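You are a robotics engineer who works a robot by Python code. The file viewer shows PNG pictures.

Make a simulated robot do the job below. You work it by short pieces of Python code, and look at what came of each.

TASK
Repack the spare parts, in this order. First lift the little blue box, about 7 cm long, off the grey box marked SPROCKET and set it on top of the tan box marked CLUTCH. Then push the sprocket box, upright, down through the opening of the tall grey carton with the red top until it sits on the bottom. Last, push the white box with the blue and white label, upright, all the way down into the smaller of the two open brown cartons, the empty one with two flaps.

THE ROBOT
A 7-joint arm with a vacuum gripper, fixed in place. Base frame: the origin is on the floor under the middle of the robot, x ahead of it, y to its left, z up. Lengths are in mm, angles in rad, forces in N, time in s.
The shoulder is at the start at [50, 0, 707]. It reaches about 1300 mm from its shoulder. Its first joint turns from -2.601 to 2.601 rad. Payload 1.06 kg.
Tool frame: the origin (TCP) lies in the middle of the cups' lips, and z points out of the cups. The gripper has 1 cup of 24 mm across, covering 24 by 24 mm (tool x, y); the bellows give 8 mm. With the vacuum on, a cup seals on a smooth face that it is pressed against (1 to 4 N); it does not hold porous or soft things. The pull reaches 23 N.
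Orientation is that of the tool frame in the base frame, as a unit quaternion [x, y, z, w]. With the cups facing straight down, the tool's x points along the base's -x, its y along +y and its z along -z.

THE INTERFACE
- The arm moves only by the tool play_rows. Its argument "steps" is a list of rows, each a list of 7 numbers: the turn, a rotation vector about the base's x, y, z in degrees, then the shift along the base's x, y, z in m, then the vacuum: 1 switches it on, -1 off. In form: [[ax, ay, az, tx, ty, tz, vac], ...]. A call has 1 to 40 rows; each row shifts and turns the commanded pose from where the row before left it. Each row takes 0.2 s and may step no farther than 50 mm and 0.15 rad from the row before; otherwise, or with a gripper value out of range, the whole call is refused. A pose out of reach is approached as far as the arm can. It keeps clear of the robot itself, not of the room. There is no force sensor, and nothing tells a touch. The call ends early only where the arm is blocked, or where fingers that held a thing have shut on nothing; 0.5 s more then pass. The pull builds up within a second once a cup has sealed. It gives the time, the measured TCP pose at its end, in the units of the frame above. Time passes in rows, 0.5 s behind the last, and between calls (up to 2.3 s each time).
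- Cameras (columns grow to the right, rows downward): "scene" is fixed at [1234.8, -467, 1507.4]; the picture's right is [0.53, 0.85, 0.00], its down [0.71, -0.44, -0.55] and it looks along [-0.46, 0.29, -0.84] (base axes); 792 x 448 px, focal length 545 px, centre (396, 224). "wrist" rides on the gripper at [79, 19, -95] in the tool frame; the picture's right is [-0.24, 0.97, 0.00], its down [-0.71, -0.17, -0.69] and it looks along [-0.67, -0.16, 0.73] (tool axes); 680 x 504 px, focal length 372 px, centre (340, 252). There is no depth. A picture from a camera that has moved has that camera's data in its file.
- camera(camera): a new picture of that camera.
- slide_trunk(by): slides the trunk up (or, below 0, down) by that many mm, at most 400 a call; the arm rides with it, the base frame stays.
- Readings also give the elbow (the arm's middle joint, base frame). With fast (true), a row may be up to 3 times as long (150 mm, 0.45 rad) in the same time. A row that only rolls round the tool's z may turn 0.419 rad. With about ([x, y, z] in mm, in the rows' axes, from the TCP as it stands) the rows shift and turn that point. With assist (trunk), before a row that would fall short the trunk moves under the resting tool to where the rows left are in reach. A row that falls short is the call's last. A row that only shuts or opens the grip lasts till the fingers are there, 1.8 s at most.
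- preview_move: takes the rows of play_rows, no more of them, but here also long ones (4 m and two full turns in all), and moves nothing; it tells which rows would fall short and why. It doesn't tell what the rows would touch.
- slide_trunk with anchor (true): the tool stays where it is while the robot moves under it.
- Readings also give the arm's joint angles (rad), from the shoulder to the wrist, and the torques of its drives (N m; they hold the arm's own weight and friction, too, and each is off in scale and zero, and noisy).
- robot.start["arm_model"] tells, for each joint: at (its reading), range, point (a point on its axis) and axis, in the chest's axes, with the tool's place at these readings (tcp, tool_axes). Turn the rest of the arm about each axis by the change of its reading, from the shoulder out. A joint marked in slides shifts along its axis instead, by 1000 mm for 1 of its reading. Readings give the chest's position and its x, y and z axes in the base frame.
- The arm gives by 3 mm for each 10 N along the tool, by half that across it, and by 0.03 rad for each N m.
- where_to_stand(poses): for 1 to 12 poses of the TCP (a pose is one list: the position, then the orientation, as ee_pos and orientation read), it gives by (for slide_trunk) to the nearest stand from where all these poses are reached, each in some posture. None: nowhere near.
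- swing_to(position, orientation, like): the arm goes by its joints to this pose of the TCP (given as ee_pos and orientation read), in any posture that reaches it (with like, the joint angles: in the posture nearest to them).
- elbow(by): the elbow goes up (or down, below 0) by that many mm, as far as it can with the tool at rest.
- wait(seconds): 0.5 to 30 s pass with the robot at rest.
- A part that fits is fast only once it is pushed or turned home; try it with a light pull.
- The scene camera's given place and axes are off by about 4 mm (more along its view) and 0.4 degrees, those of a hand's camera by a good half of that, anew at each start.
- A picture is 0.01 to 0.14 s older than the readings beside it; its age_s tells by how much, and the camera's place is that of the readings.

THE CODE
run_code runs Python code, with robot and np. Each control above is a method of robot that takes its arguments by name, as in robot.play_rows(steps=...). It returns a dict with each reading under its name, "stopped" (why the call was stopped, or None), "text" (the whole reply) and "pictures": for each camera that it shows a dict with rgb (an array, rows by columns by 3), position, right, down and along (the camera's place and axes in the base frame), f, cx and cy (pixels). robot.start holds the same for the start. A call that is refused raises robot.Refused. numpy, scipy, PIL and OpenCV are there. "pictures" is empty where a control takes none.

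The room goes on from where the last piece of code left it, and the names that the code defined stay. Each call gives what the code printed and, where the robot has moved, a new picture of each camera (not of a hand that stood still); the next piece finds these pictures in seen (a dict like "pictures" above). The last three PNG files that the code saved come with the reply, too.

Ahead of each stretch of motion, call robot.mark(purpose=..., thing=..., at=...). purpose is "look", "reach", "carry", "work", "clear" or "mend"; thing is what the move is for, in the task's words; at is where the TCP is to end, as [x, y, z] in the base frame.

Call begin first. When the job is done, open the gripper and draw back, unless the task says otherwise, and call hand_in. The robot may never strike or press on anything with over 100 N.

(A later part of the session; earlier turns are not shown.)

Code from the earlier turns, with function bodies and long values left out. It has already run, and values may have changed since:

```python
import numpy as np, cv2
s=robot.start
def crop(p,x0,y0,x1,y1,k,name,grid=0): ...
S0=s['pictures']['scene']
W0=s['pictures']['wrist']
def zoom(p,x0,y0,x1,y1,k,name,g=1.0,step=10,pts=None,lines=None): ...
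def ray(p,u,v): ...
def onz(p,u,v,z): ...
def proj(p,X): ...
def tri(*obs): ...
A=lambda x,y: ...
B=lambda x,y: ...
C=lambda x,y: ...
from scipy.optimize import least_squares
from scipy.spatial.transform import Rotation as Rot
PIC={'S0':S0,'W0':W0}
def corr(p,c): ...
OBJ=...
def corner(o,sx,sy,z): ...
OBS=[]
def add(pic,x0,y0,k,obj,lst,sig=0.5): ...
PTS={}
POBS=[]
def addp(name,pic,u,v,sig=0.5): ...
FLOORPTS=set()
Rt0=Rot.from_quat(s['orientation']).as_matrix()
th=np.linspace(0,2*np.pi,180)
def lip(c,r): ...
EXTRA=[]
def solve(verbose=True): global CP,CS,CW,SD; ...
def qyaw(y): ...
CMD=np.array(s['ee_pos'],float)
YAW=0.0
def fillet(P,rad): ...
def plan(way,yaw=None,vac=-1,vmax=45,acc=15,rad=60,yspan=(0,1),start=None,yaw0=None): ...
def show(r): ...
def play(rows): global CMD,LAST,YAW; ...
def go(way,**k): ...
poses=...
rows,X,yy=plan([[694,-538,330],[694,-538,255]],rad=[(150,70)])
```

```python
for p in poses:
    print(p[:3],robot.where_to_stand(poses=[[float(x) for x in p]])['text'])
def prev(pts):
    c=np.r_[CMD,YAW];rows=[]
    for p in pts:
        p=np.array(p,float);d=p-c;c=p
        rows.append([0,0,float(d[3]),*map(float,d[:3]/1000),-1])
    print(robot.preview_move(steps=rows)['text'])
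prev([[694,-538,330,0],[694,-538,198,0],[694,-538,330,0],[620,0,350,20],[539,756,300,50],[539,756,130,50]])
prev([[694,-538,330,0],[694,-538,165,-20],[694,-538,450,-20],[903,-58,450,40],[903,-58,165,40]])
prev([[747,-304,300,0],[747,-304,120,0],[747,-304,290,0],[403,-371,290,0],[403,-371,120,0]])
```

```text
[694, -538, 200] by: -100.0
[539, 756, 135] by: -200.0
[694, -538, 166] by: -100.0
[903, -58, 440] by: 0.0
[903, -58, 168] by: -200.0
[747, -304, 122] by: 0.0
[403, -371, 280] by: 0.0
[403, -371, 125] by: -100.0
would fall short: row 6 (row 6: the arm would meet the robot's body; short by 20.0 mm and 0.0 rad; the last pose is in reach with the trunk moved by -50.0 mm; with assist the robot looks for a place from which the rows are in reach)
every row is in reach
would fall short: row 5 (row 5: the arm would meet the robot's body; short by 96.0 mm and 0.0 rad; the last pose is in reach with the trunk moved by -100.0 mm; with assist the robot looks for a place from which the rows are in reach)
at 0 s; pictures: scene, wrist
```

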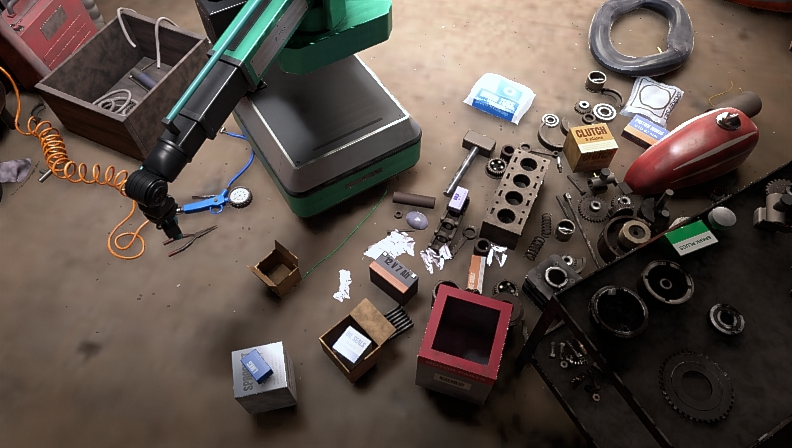

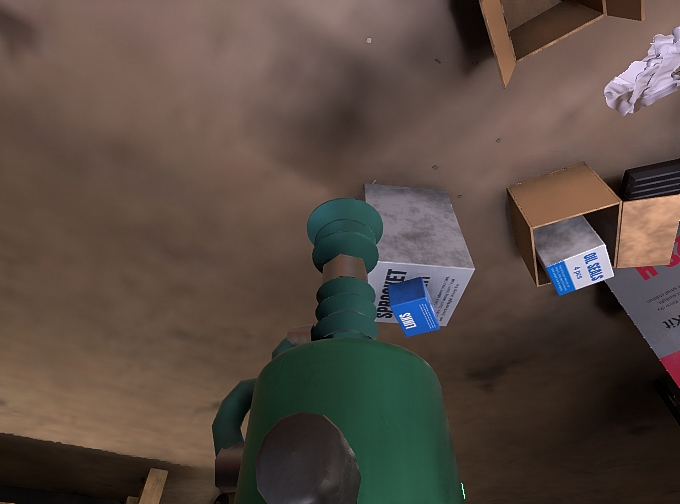

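```python
robot.mark(purpose='reach',thing='little blue box',at=[694,-538,204])
r=robot.slide_trunk(by=-120); show(r)
CMD=np.array(r['ee_pos'],float)
W1=robot.camera(camera='wrist')['pictures']['wrist']; PIC['W1']=W1
prev([[694,-538,260,0],[694,-538,198,0],[694,-538,330,0],[620,0,350,20],[539,756,300,50],[539,756,125,50]])
prev([[694,-538,330,0],[694,-538,160,-20],[694,-538,460,-20],[903,-58,460,40],[903,-58,155,40]])
prev([[747,-304,300,0],[747,-304,115,0],[747,-304,290,0],[403,-371,290,0],[403,-371,110,0]])
```

```text
t 2.0 pos [382.6, -560.0, 271.5] q [0.0, 1.0, 0.001, 0.0] stopped None
  j [1.035, 1.382, 0.133, 0.051, 0.0, -1.382, -1.035] tau [4.45, 23.13, -5.69, -4.47, 0.47, 0.28, 0.02] chest [0.7, -1.0, 590.0]
every row is in reach
every row is in reach
every row is in reach
at 2 s; pictures: scene, wrist
```

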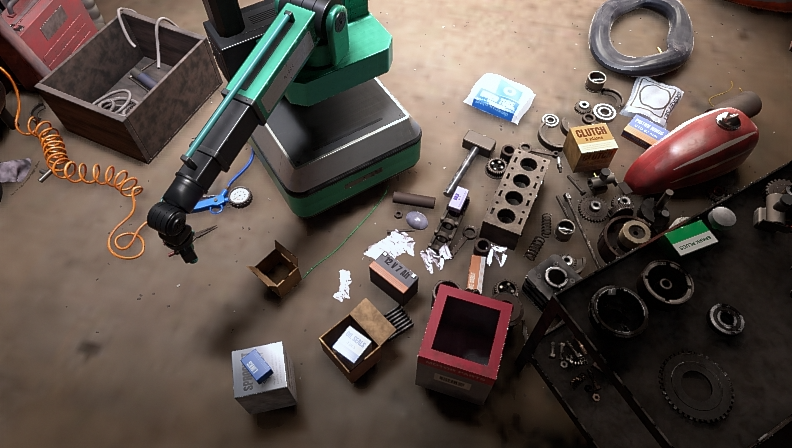

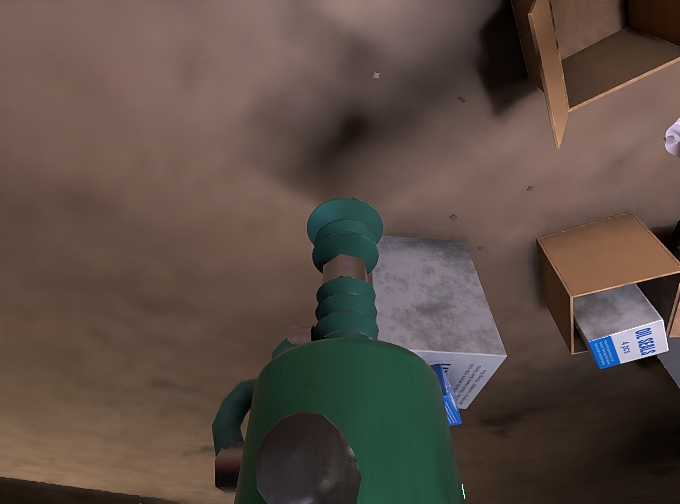

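```python
robot.mark(purpose='reach',thing='little blue box',at=[694,-538,204])
r=go([[694,-538,271],[694,-538,240]],rad=[(90,31)])
W2=r['pictures']['wrist'];PIC['W2']=W2
def edges(cam,o,z0=0,z1=None):
    z1=o[5] if z1 is None else z1
    cs=[(-1,-1),(1,-1),(1,1),(-1,1)];L=[]
    for i in range(4):
        a,b=cs[i],cs[(i+1)%4]
        for P,Q in [(corner(o,*a,z1),corner(o,*b,z1)),(corner(o,*a,z0),corner(o,*b,z0)),(corner(o,*a,z0),corner(o,*a,z1))]:
            if min((P-cam['position'])@cam['along'],(Q-cam['position'])@cam['along'])>10: L.append((proj(cam,P),proj(cam,Q)))
    return L
def overlay(p,name,box=None,k=2,g=0.7):
    cam=corr(p,CW if p['cx']==340 else CS); L=[]
    for n,o in OBJ.items(): L+=edges(cam,o,OBJ['spr'][5] if n=='blue' else 0)
    box=box or (0,0,p['rgb'].shape[1],p['rgb'].shape[0])
    zoom(p,*box,k,name,g,step=50,lines=L)
overlay(W2,'a.png')
```

```text
t 4.6 pos [697.4, -538.1, 238.8] q [0.0, 1.0, 0.001, 0.0] stopped None
  j [0.693, 1.386, 0.225, 0.15, 0.0, -1.386, -0.693] tau [4.01, 28.65, -6.67, -4.7, 0.51, 0.2, -0.02] chest [0.7, -1.0, 590.0]
   {"joints allow a turn about the tool's z of": [3.665, -2.269]}
  cmd [ 694. -538.  240.] 0.0
Traceback (most recent call last):
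  File "code9", line 4, in <module>
    W2=r['pictures']['wrist'];PIC['W2']=W2
       ~~~~~~~~~~~~~^^^^^^^^^
KeyError: 'wrist'
at 5 s; pictures: scene, wrist
```

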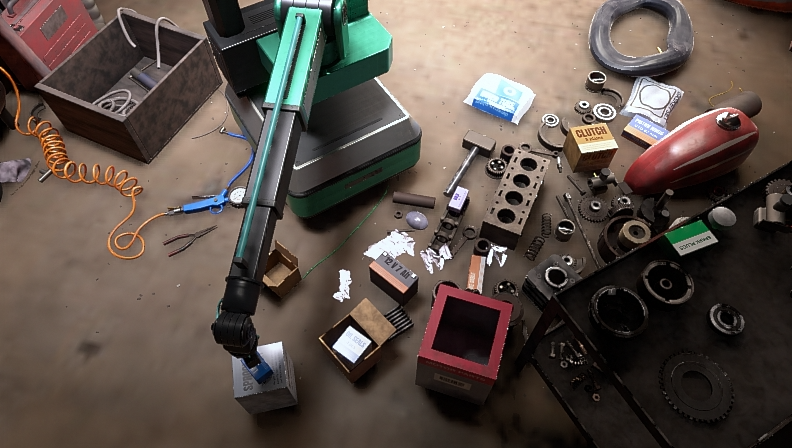

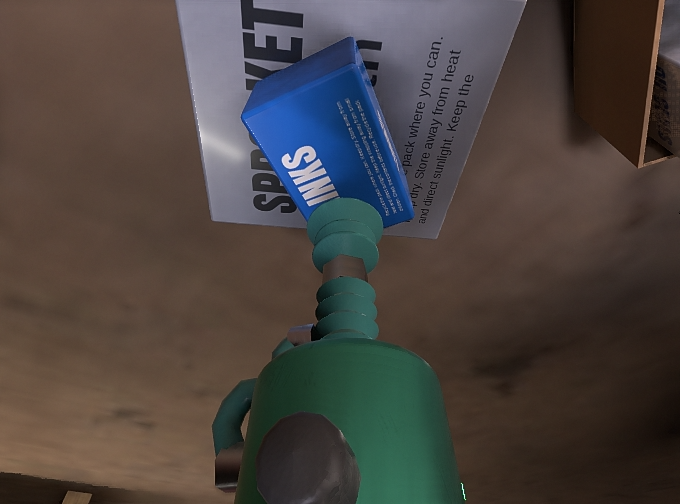

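```python
r=robot.camera(camera='wrist'); print(r['text'])
W2=r['pictures']['wrist'];PIC['W2']=W2
print(W2['position'],seen['wrist']['position'],W1['position'],W0['position'])
def edges(cam,o,z0=0,z1=None):
    z1=o[5] if z1 is None else z1
    cs=[(-1,-1),(1,-1),(1,1),(-1,1)];L=[]
    for i in range(4):
        a,b=cs[i],cs[(i+1)%4]
        for P,Q in [(corner(o,*a,z1),corner(o,*b,z1)),(corner(o,*a,z0),corner(o,*b,z0)),(corner(o,*a,z0),corner(o,*a,z1))]:
            if min((P-cam['position'])@cam['along'],(Q-cam['position'])@cam['along'])>10: L.append((proj(cam,P),proj(cam,Q)))
    return L
def overlay(p,name,box=None,k=2,g=0.7,skip=()):
    cam=corr(p,CW if p['cx']==340 else CS); L=[]
    for n,o in OBJ.items():
        if n not in skip: L+=edges(cam,o,OBJ['spr'][5] if n=='blue' else 0)
    box=box or (0,0,p['rgb'].shape[1],p['rgb'].shape[0])
    zoom(p,*box,k,name,g,step=50,lines=L)
zoom(W2,190,20,460,260,4,'a.png',0.7)
zoom(W1,430,170,680,430,4,'b.png',0.7)
zoom(W1,490,0,680,160,6,'c.png',0.7)
```

```text
taken
[ 617.6 -517.   333.4] [ 617.6 -517.   333.4] [ 303.5 -541.6  368.8] [ 303.5 -539.2  486. ]
at 5 s; pictures: a.png, b.png, c.png
```

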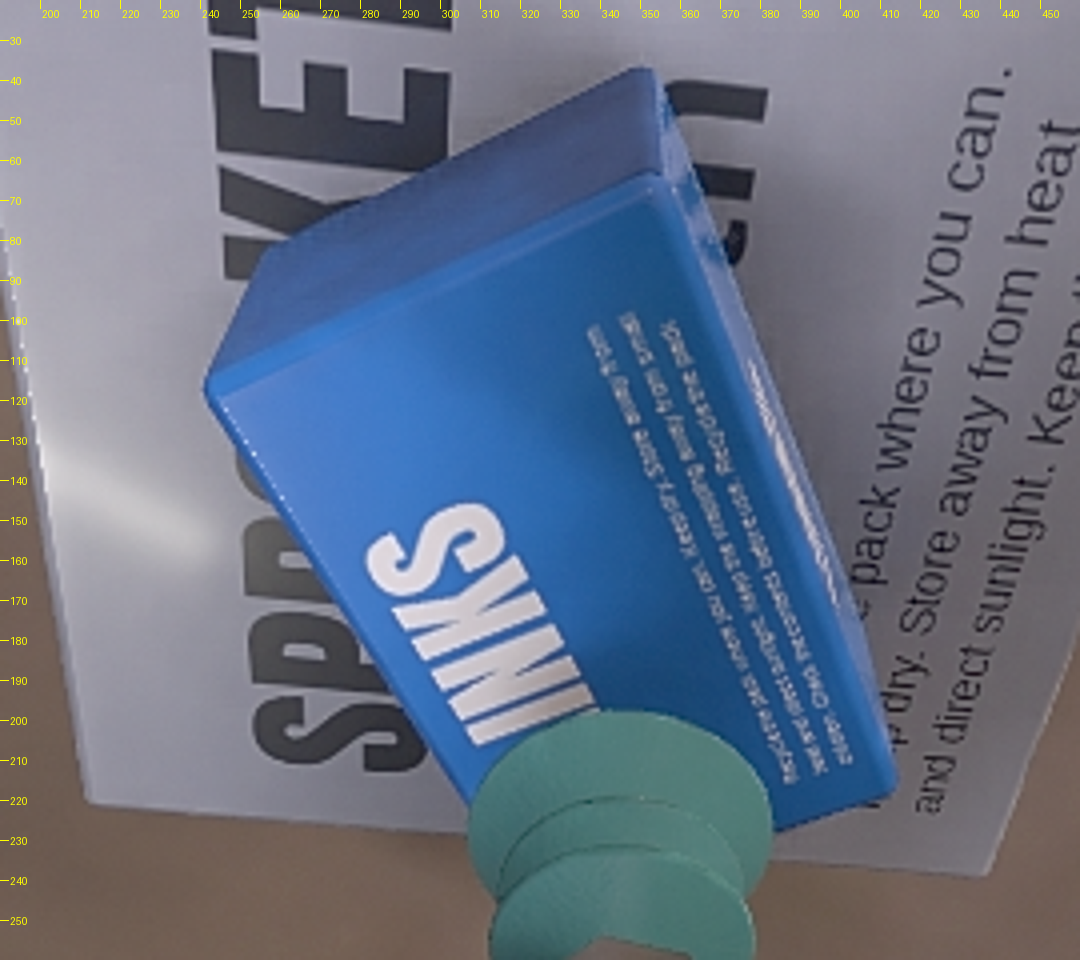

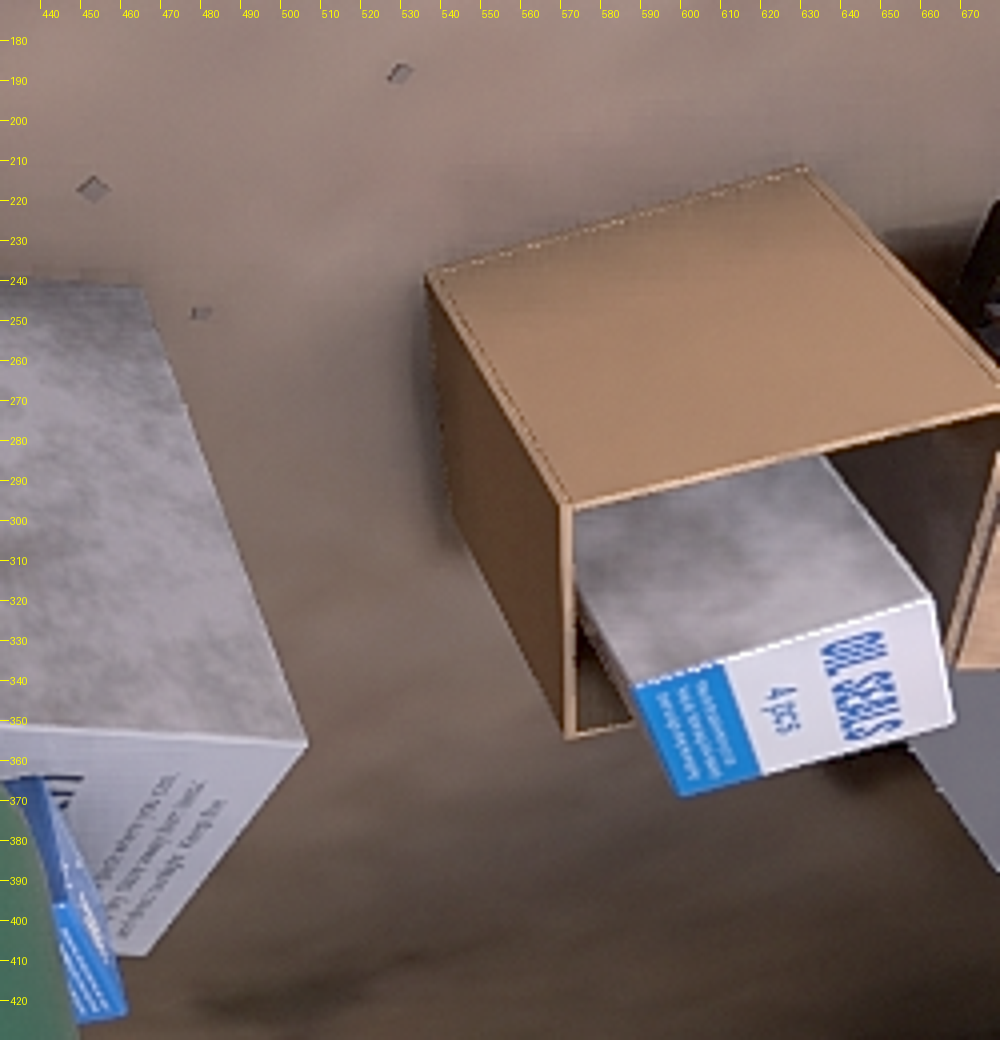

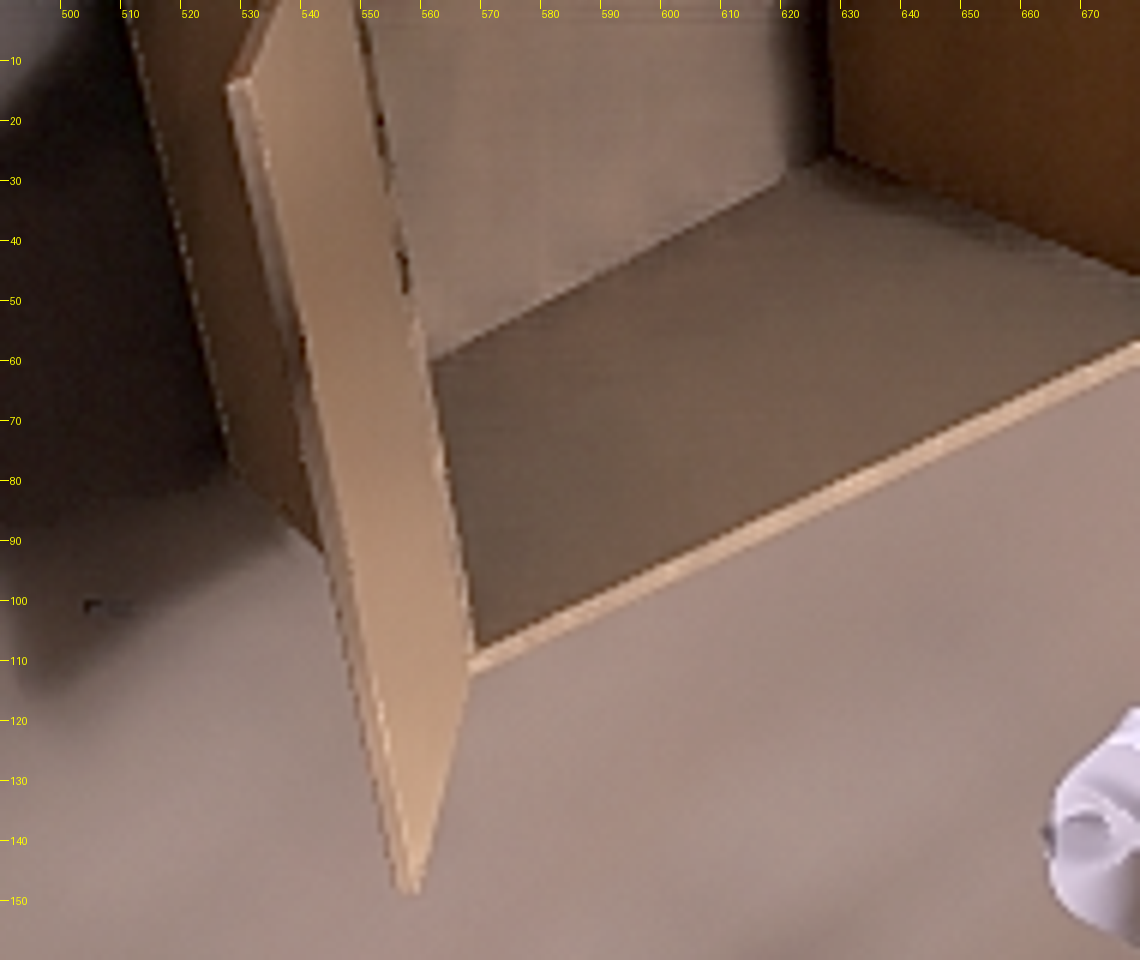

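```python
add('W2',190,20,4,'blue',[((-1,-1,1),(200,388)),((-1,1,1),(664,172)),((1,1,1),(901,795)),((-1,-1,'spr'),(263,245)),((-1,1,'spr'),(652,61))],1.0)
add('W2',190,20,4,'spr',[((1,-1,1),(85,802)),((1,1,1),(990,877))],0.6)
add('W1',430,170,4,'spr',[((-1,1,1),(309,743)),((1,1,1),(146,956)),((-1,1,0),(143,285))])
add('W1',430,170,4,'blue',[((1,1,1),(128,1015)),((-1,1,1),(66,902))])
add('W1',430,170,4,'big',[((-1,-1,1),(561,503)),((1,-1,1),(565,741)),((-1,-1,0),(424,271)),((-1,1,0),(807,163))])
add('W1',430,170,4,'oil',[((-1,-1,1),(632,686)),((-1,1,1),(933,597)),((1,1,1),(956,721)),((1,-1,1),(681,798))])
add('W1',490,0,6,'sm',[((1,-1,0),(231,484))],0.8)
PTS['d1']=onz(CP['W0'],355+627/6,170+157/6,0);addp('d1','W0',355+627/6,170+157/6);addp('d1','W1',430+201/4,170+313/4);addp('d1','S0',220+895/11,330+373/11);FLOORPTS.add('d1')
import inspect
def solve(verbose=True):
    global CS,CW,CP,SD
    on=list(OBJ); wp=[k for k in PIC if k[0]=='W']; pn=list(PTS)
    x0=np.concatenate([CS,CW,np.zeros(6*len(wp))]+[np.array(OBJ[k],float) for k in on]+[np.array(PTS[k],float) for k in pn])
    def unpack(x):
        i=12+6*len(wp);O={};P={}
        for k in on: O[k]=x[i:i+len(OBJ[k])];i+=len(OBJ[k])
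        for k in pn: P[k]=x[i:i+3];i+=3
        cams={k:(corr(p,x[:6]) if k[0]=='S' else corr(p,x[6:12]+x[12+6*wp.index(k):18+6*wp.index(k)])) for k,p in PIC.items()}
        return cams,O,P
    def res(x,rep=False):
        cams,O,P=unpack(x)
        r=[x[:6]/[4,4,7,.007,.007,.007],x[6:12]/[2.5,2.5,3,.004,.004,.004],x[12:12+6*len(wp)]/np.tile([.9,.9,.9,.0015,.0015,.0015],len(wp))]
        for pic,obj,sx,sy,t,u,v,sg in OBS:
            z=O[t][5] if isinstance(t,str) else t*O[obj][5]
            e=proj(cams[pic],corner(O[obj],sx,sy,z))-[u,v]; r.append(e/sg)
            if rep and np.abs(e).max()>1.2: print('  res',pic,obj,sx,sy,t,e)
        for n,pic,u,v,sg in POBS:
            e=proj(cams[pic],P[n])-[u,v]; r.append(e/sg)
            if rep and np.abs(e).max()>1.2: print('  res',pic,n,e)
        for n in FLOORPTS: r.append([(P[n][2]-1)/1.0])
        l=lip(x[6:12],12.3); r.append([((l[0]+l[1])/2-344.9)/3.5,(l[2]-197.7)/5])
        for f in EXTRA: r.append(f(cams,O,P))
        return np.concatenate(r)
    so=least_squares(res,x0,x_scale='jac',loss='soft_l1',f_scale=2)
    CP,O,P=unpack(so.x); CS=so.x[:6];CW=so.x[6:12]
    sd=np.sqrt(np.diag(np.linalg.pinv(so.jac.T@so.jac))); _,SD,_=unpack(sd)
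    for k in on: OBJ[k]=O[k].copy()
    for k in pn: PTS[k]=P[k].copy()
    if verbose:
        res(so.x,True)
        print('cost',so.cost,'scene',CS[:3],np.degrees(CS[3:]),'wrist',CW[:3],np.degrees(CW[3:]),'lip',lip(CW,12.3))
        for k in on: print(k,OBJ[k],'+-',SD[k])
solve()
```

```text
res W1 sm 1 -1 0 [ 0.62 -1.84]
cost 29.32786422732239 scene [-0.06  2.08 -3.85] [-0.6  -0.12  0.15] wrist [-1.66  1.63  2.9 ] [ 0.13  0.02 -0.16] lip [306.25 381.09 203.19]
blue [ 694.46 -538.85   10.37   68.19   43.48  204.14] +- [1.97 1.36 0.28 0.57 0.35 0.93]
spr [ 693.79 -538.87  -19.45  117.8   128.09  169.58] +- [1.99 1.41 0.23 0.65 0.65 0.82]
red [903.41 -59.49  40.19 191.53 200.33 238.94] +- [3.   2.58 0.31 1.3  1.9  4.24]
clu [540.38 752.54  68.15 129.61 114.98 104.61] +- [5.36 5.52 0.63 1.83 1.83 2.29]
sm [ 403.77 -372.77   17.05   99.59   84.62   78.37] +- [2.44 1.82 0.65 2.53 0.99 1.95]
big [ 728.68 -303.64   10.17  131.3   109.82   98.68] +- [2.22 1.69 0.24 0.92 0.53 0.64]
oil [ 747.12 -304.92   21.78   74.29   73.99  126.32] +- [2.2  1.66 0.3  0.78 0.44 0.78]
at 5 s; pictures: none, as the robot has not moved
```

```python
CMD=np.array([696.6,-537.4,239.0])
robot.mark(purpose='reach',thing='little blue box',at=[694.5,-538.8,200])
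r=go([[694.5,-538.8,200]],vac=1,vmax=14,acc=8)
print(r['text'])
```

```text
t 5.9 pos [693.9, -539.4, 203.1] q [0.0, 1.0, 0.0, 0.001] stopped None
  j [0.698, 1.342, 0.229, 0.154, 0.0, -1.342, -0.696] tau [4.33, 4.68, -0.33, 0.05, 0.38, 0.16, -0.02] chest [0.5, -0.8, 590.2]
   {"joints allow a turn about the tool's z of": [3.665, -2.269]}
  cmd [ 694.5 -538.8  200. ] 0.0
t: 5.9
ee_pos: [693.9, -539.4, 203.1]
orientation: [0.0, 1.0, 0.0, 0.001]
joint angles: [0.698, 1.342, 0.229, 0.154, 0.0, -1.342, -0.696]
joint torques: [4.33, 4.68, -0.33, 0.05, 0.38, 0.16, -0.02]
elbow: [621.3, -477.9, 417.3]
joints allow a turn about the tool's z of: [3.665, -2.269]
trunk travel left (down, up): [-82.0, 628.0]
chest position: [0.5, -0.8, 590.2]
chest axes: [[1.0, 0.0001, 0.0005], [-0.0001, 1.0, -0.0004], [-0.0005, 0.0004, 1.0]]
at 6 s; pictures: scene, wrist
```

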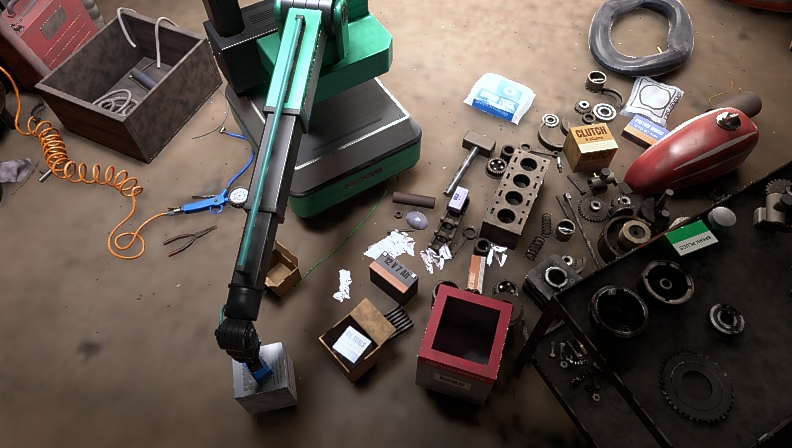

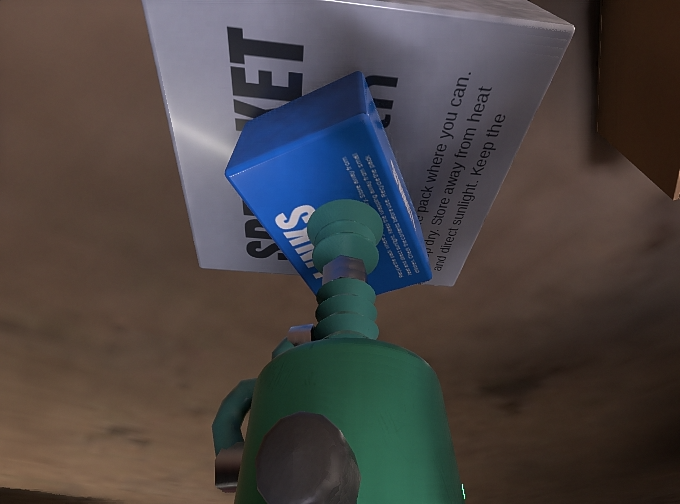

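```python
W3=seen['wrist'];print(W3['position'])
overlay(W3,'a.png',(130,0,600,320),2.5)
zoom(W3,290,185,400,285,9,'c.png',0.8)
rows,X,yy=plan([[694.5,-538.8,330],[655,-200,345]],yaw=20,vac=1,rad=[(90,110)],yspan=(0.2,1))
print(X)
```

```text
[ 614.6 -520.   298.9]
[[ 694.5  -538.8   200.  ]
 [ 694.5  -538.8   208.55]
 [ 694.5  -538.8   231.34]
 [ 694.13 -535.64  268.13]
 [ 691.77 -515.37  305.06]
 [ 687.54 -479.1   326.5 ]
 [ 682.69 -437.49  334.36]
 [ 677.74 -395.08  336.36]
 [ 672.8  -352.67  338.24]
 [ 667.86 -310.26  340.12]
 [ 662.91 -267.85  342.  ]
 [ 658.63 -231.1   343.62]
 [ 655.99 -208.48  344.62]
 [ 655.   -200.    345.  ]]
at 6 s; pictures: a.png, c.png
```

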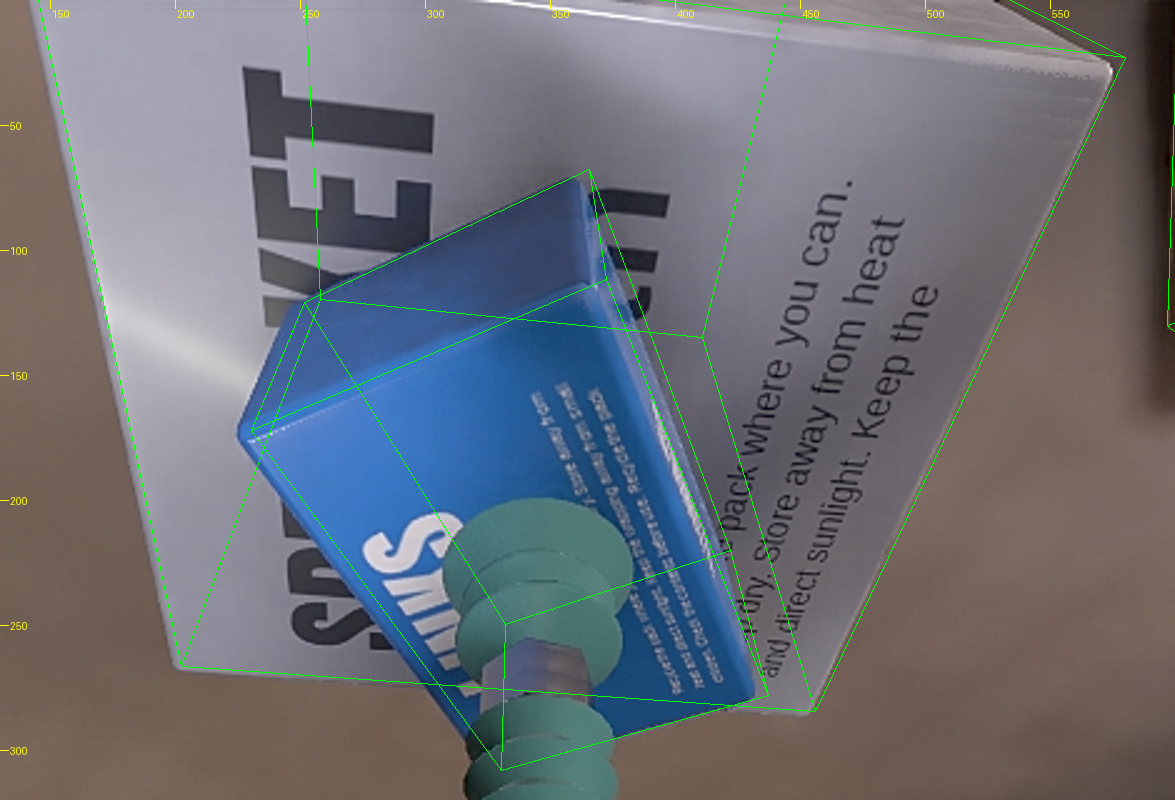

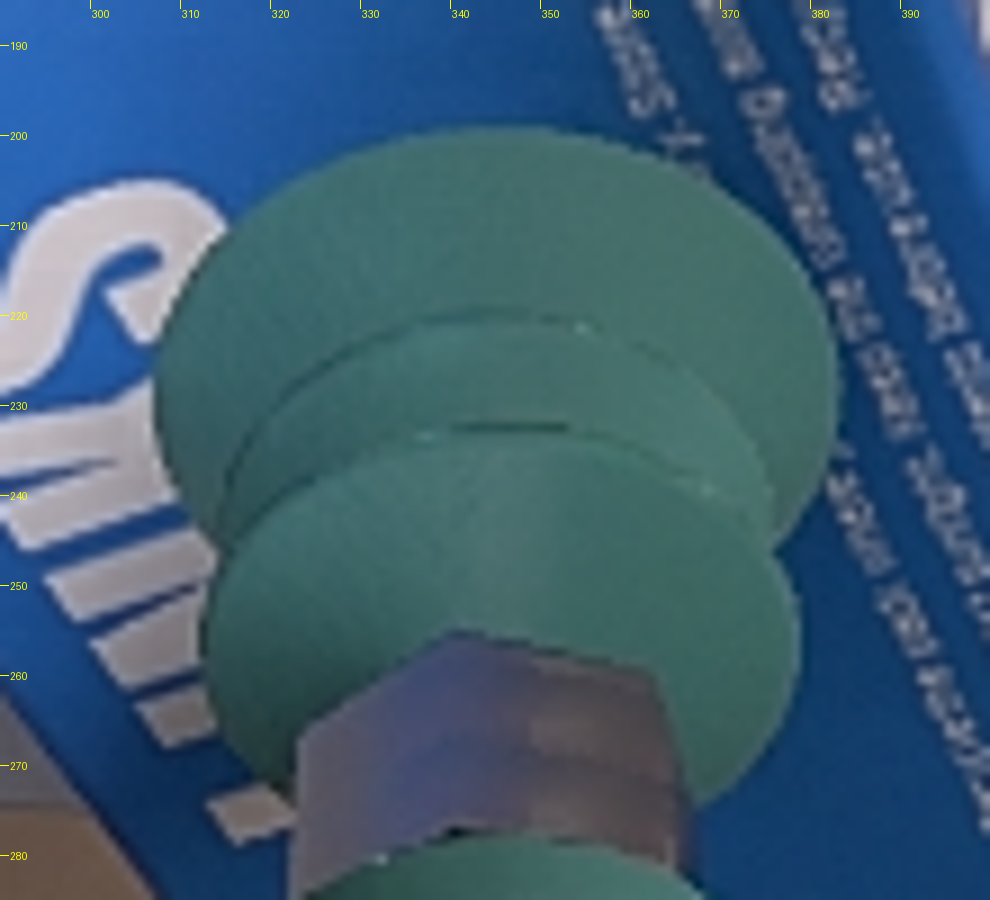

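```python
zoom(S0,490,140,792,448,4,'a.png',0.4,step=20)
for uv in [(520,362),(523,357)]: print(onz(CP['S0'],*uv,0))
for z in (300,400,500,600,700): print(z,onz(CP['S0'],553,294,z),onz(CP['S0'],790,163,z),onz(CP['S0'],650,447,z))
```

```text
[999.6  87.1   0. ]
[992.75 103.5    0.  ]
300 [957.28 151.25 300.  ] [1001.4   985.91  300.  ] [1332.36   91.79  300.  ]
400 [980.49  99.96 400.  ] [1020.96  865.61  400.  ] [1324.56   45.41  400.  ]
500 [1003.71   48.67  500.  ] [1040.53  745.32  500.  ] [1316.76   -0.96  500.  ]
600 [1026.92   -2.62  600.  ] [1060.09  625.02  600.  ] [1308.96  -47.33  600.  ]
700 [1050.13  -53.91  700.  ] [1079.66  504.72  700.  ] [1301.16  -93.7   700.  ]
at 6 s; pictures: a.png
```

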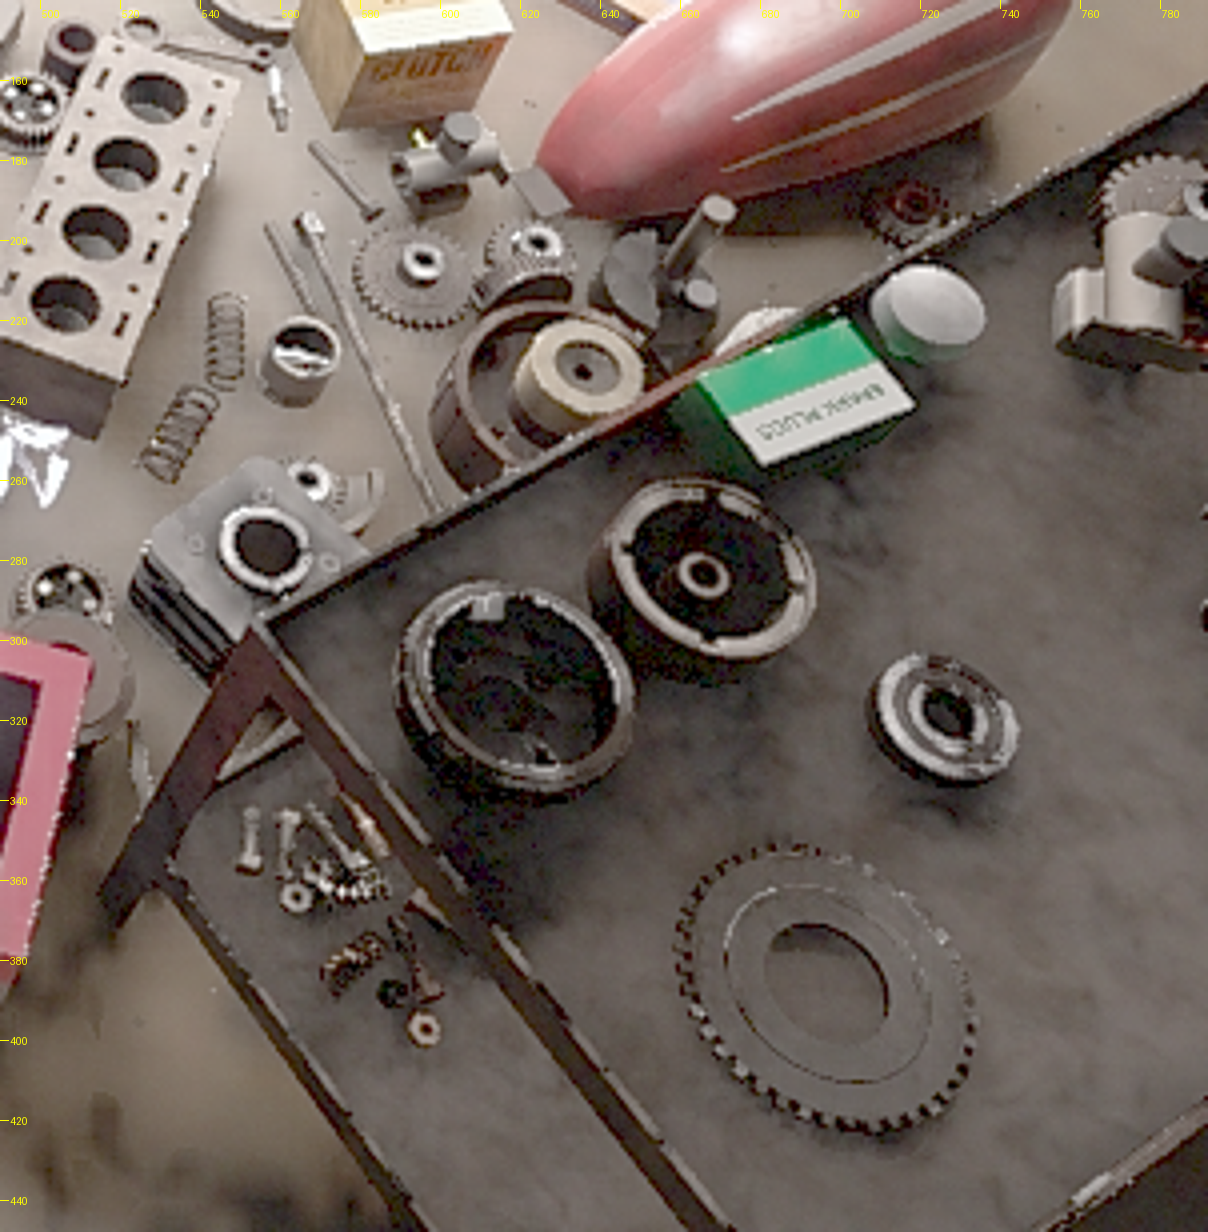

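```python
robot.mark(purpose='carry',thing='little blue box',at=[540,752,140])
r=go([[694.5,-538.8,335],[652,-185,345]],yaw=0,vac=1,rad=[(100,120)])
W4=robot.camera(camera='wrist')['pictures']['wrist']
overlay(W4,'a.png',skip=('blue',))
```

```text
t 8.8 pos [650.2, -184.7, 345.9] q [0.0, 1.0, 0.001, 0.0] stopped None
  j [0.3, 1.491, 0.108, 0.042, 0.0, -1.491, -0.298] tau [4.27, 8.28, -0.7, -0.48, 0.68, 0.06, -0.01] chest [0.7, -1.0, 590.0]
   {"joints allow a turn about the tool's z of": [3.316, -2.618]}
  cmd [ 652. -185.  345.] 0.0
at 9 s; pictures: scene, wrist, a.png
```

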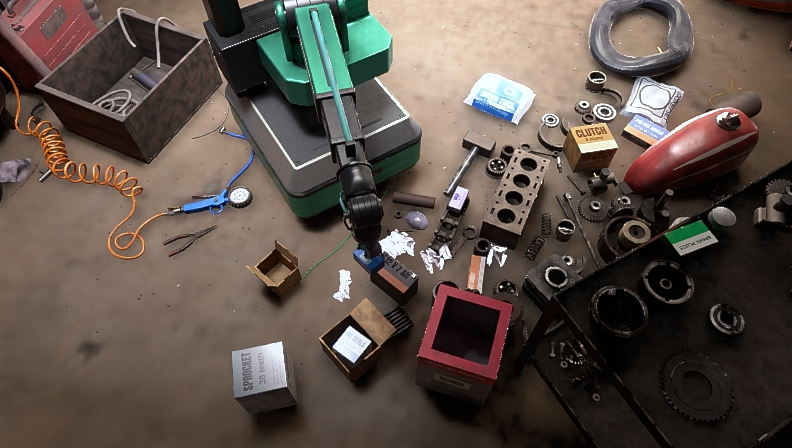

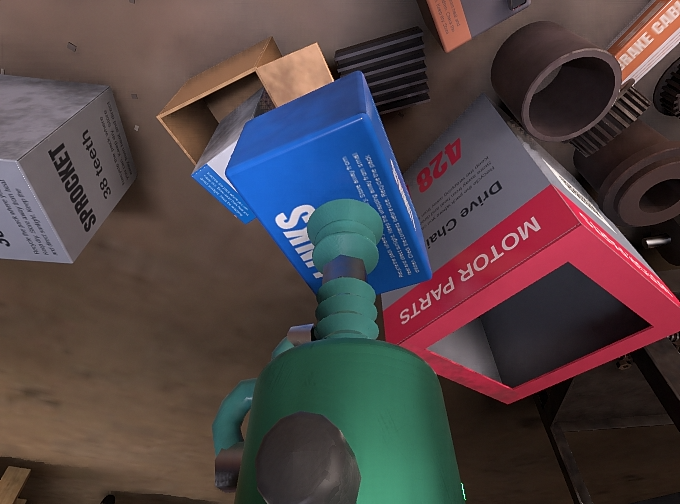

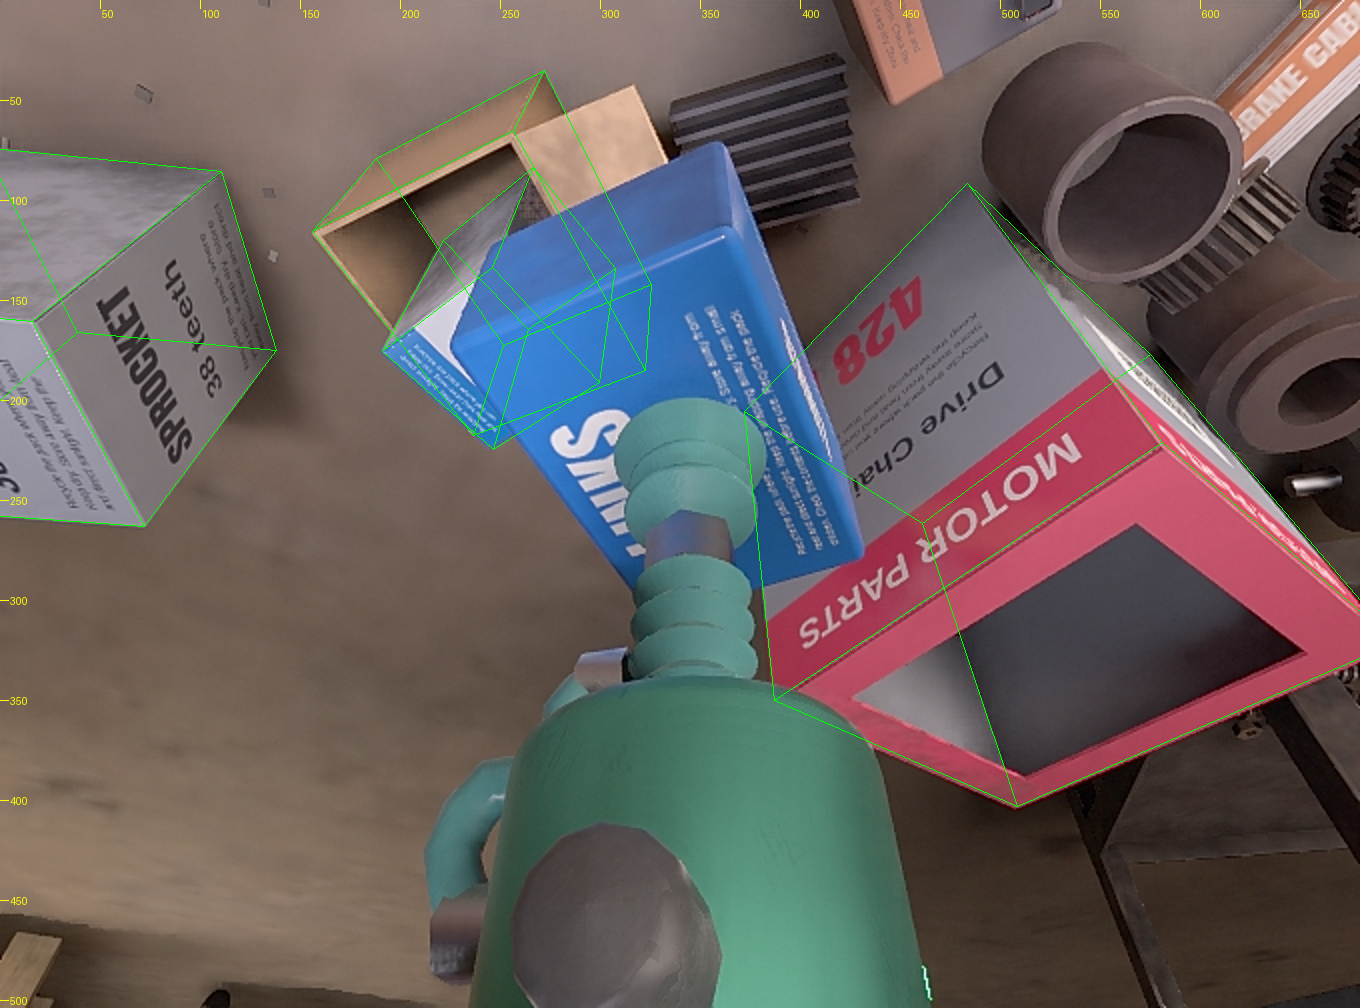

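```python
PIC['W4']=W4
zoom(W4,380,80,680,420,4,'b.png',0.7,step=20)
zoom(W4,0,20,290,280,4,'c.png',0.7,step=20)
rows,X,yy=plan([[540,752,310],[540,752,180]],vac=1,rad=[(160,110)],vmax=48)
print(len(rows),robot.preview_move(steps=rows)['text'])
robot.mark(purpose='carry',thing='little blue box',at=[540,752,140])
r=play(rows)
W5=robot.camera(camera='wrist')['pictures']['wrist']
overlay(W5,'a.png',skip=('blue',))
```

```text
25 every row is in reach
t 14.2 pos [536.3, 749.8, 181.4] q [0.0, 1.0, 0.001, 0.0] stopped None
  j [-0.995, 1.335, 0.244, 0.195, 0.0, -1.335, 0.995] tau [4.6, 10.06, -1.84, -0.39, 0.59, 0.15, -0.04] chest [0.7, -1.0, 590.0]
   {"joints allow a turn about the tool's z of": [1.92, -4.014]}
  cmd [540. 752. 180.] 0.0
at 14 s; pictures: scene, wrist, b.png, c.png, a.png
```

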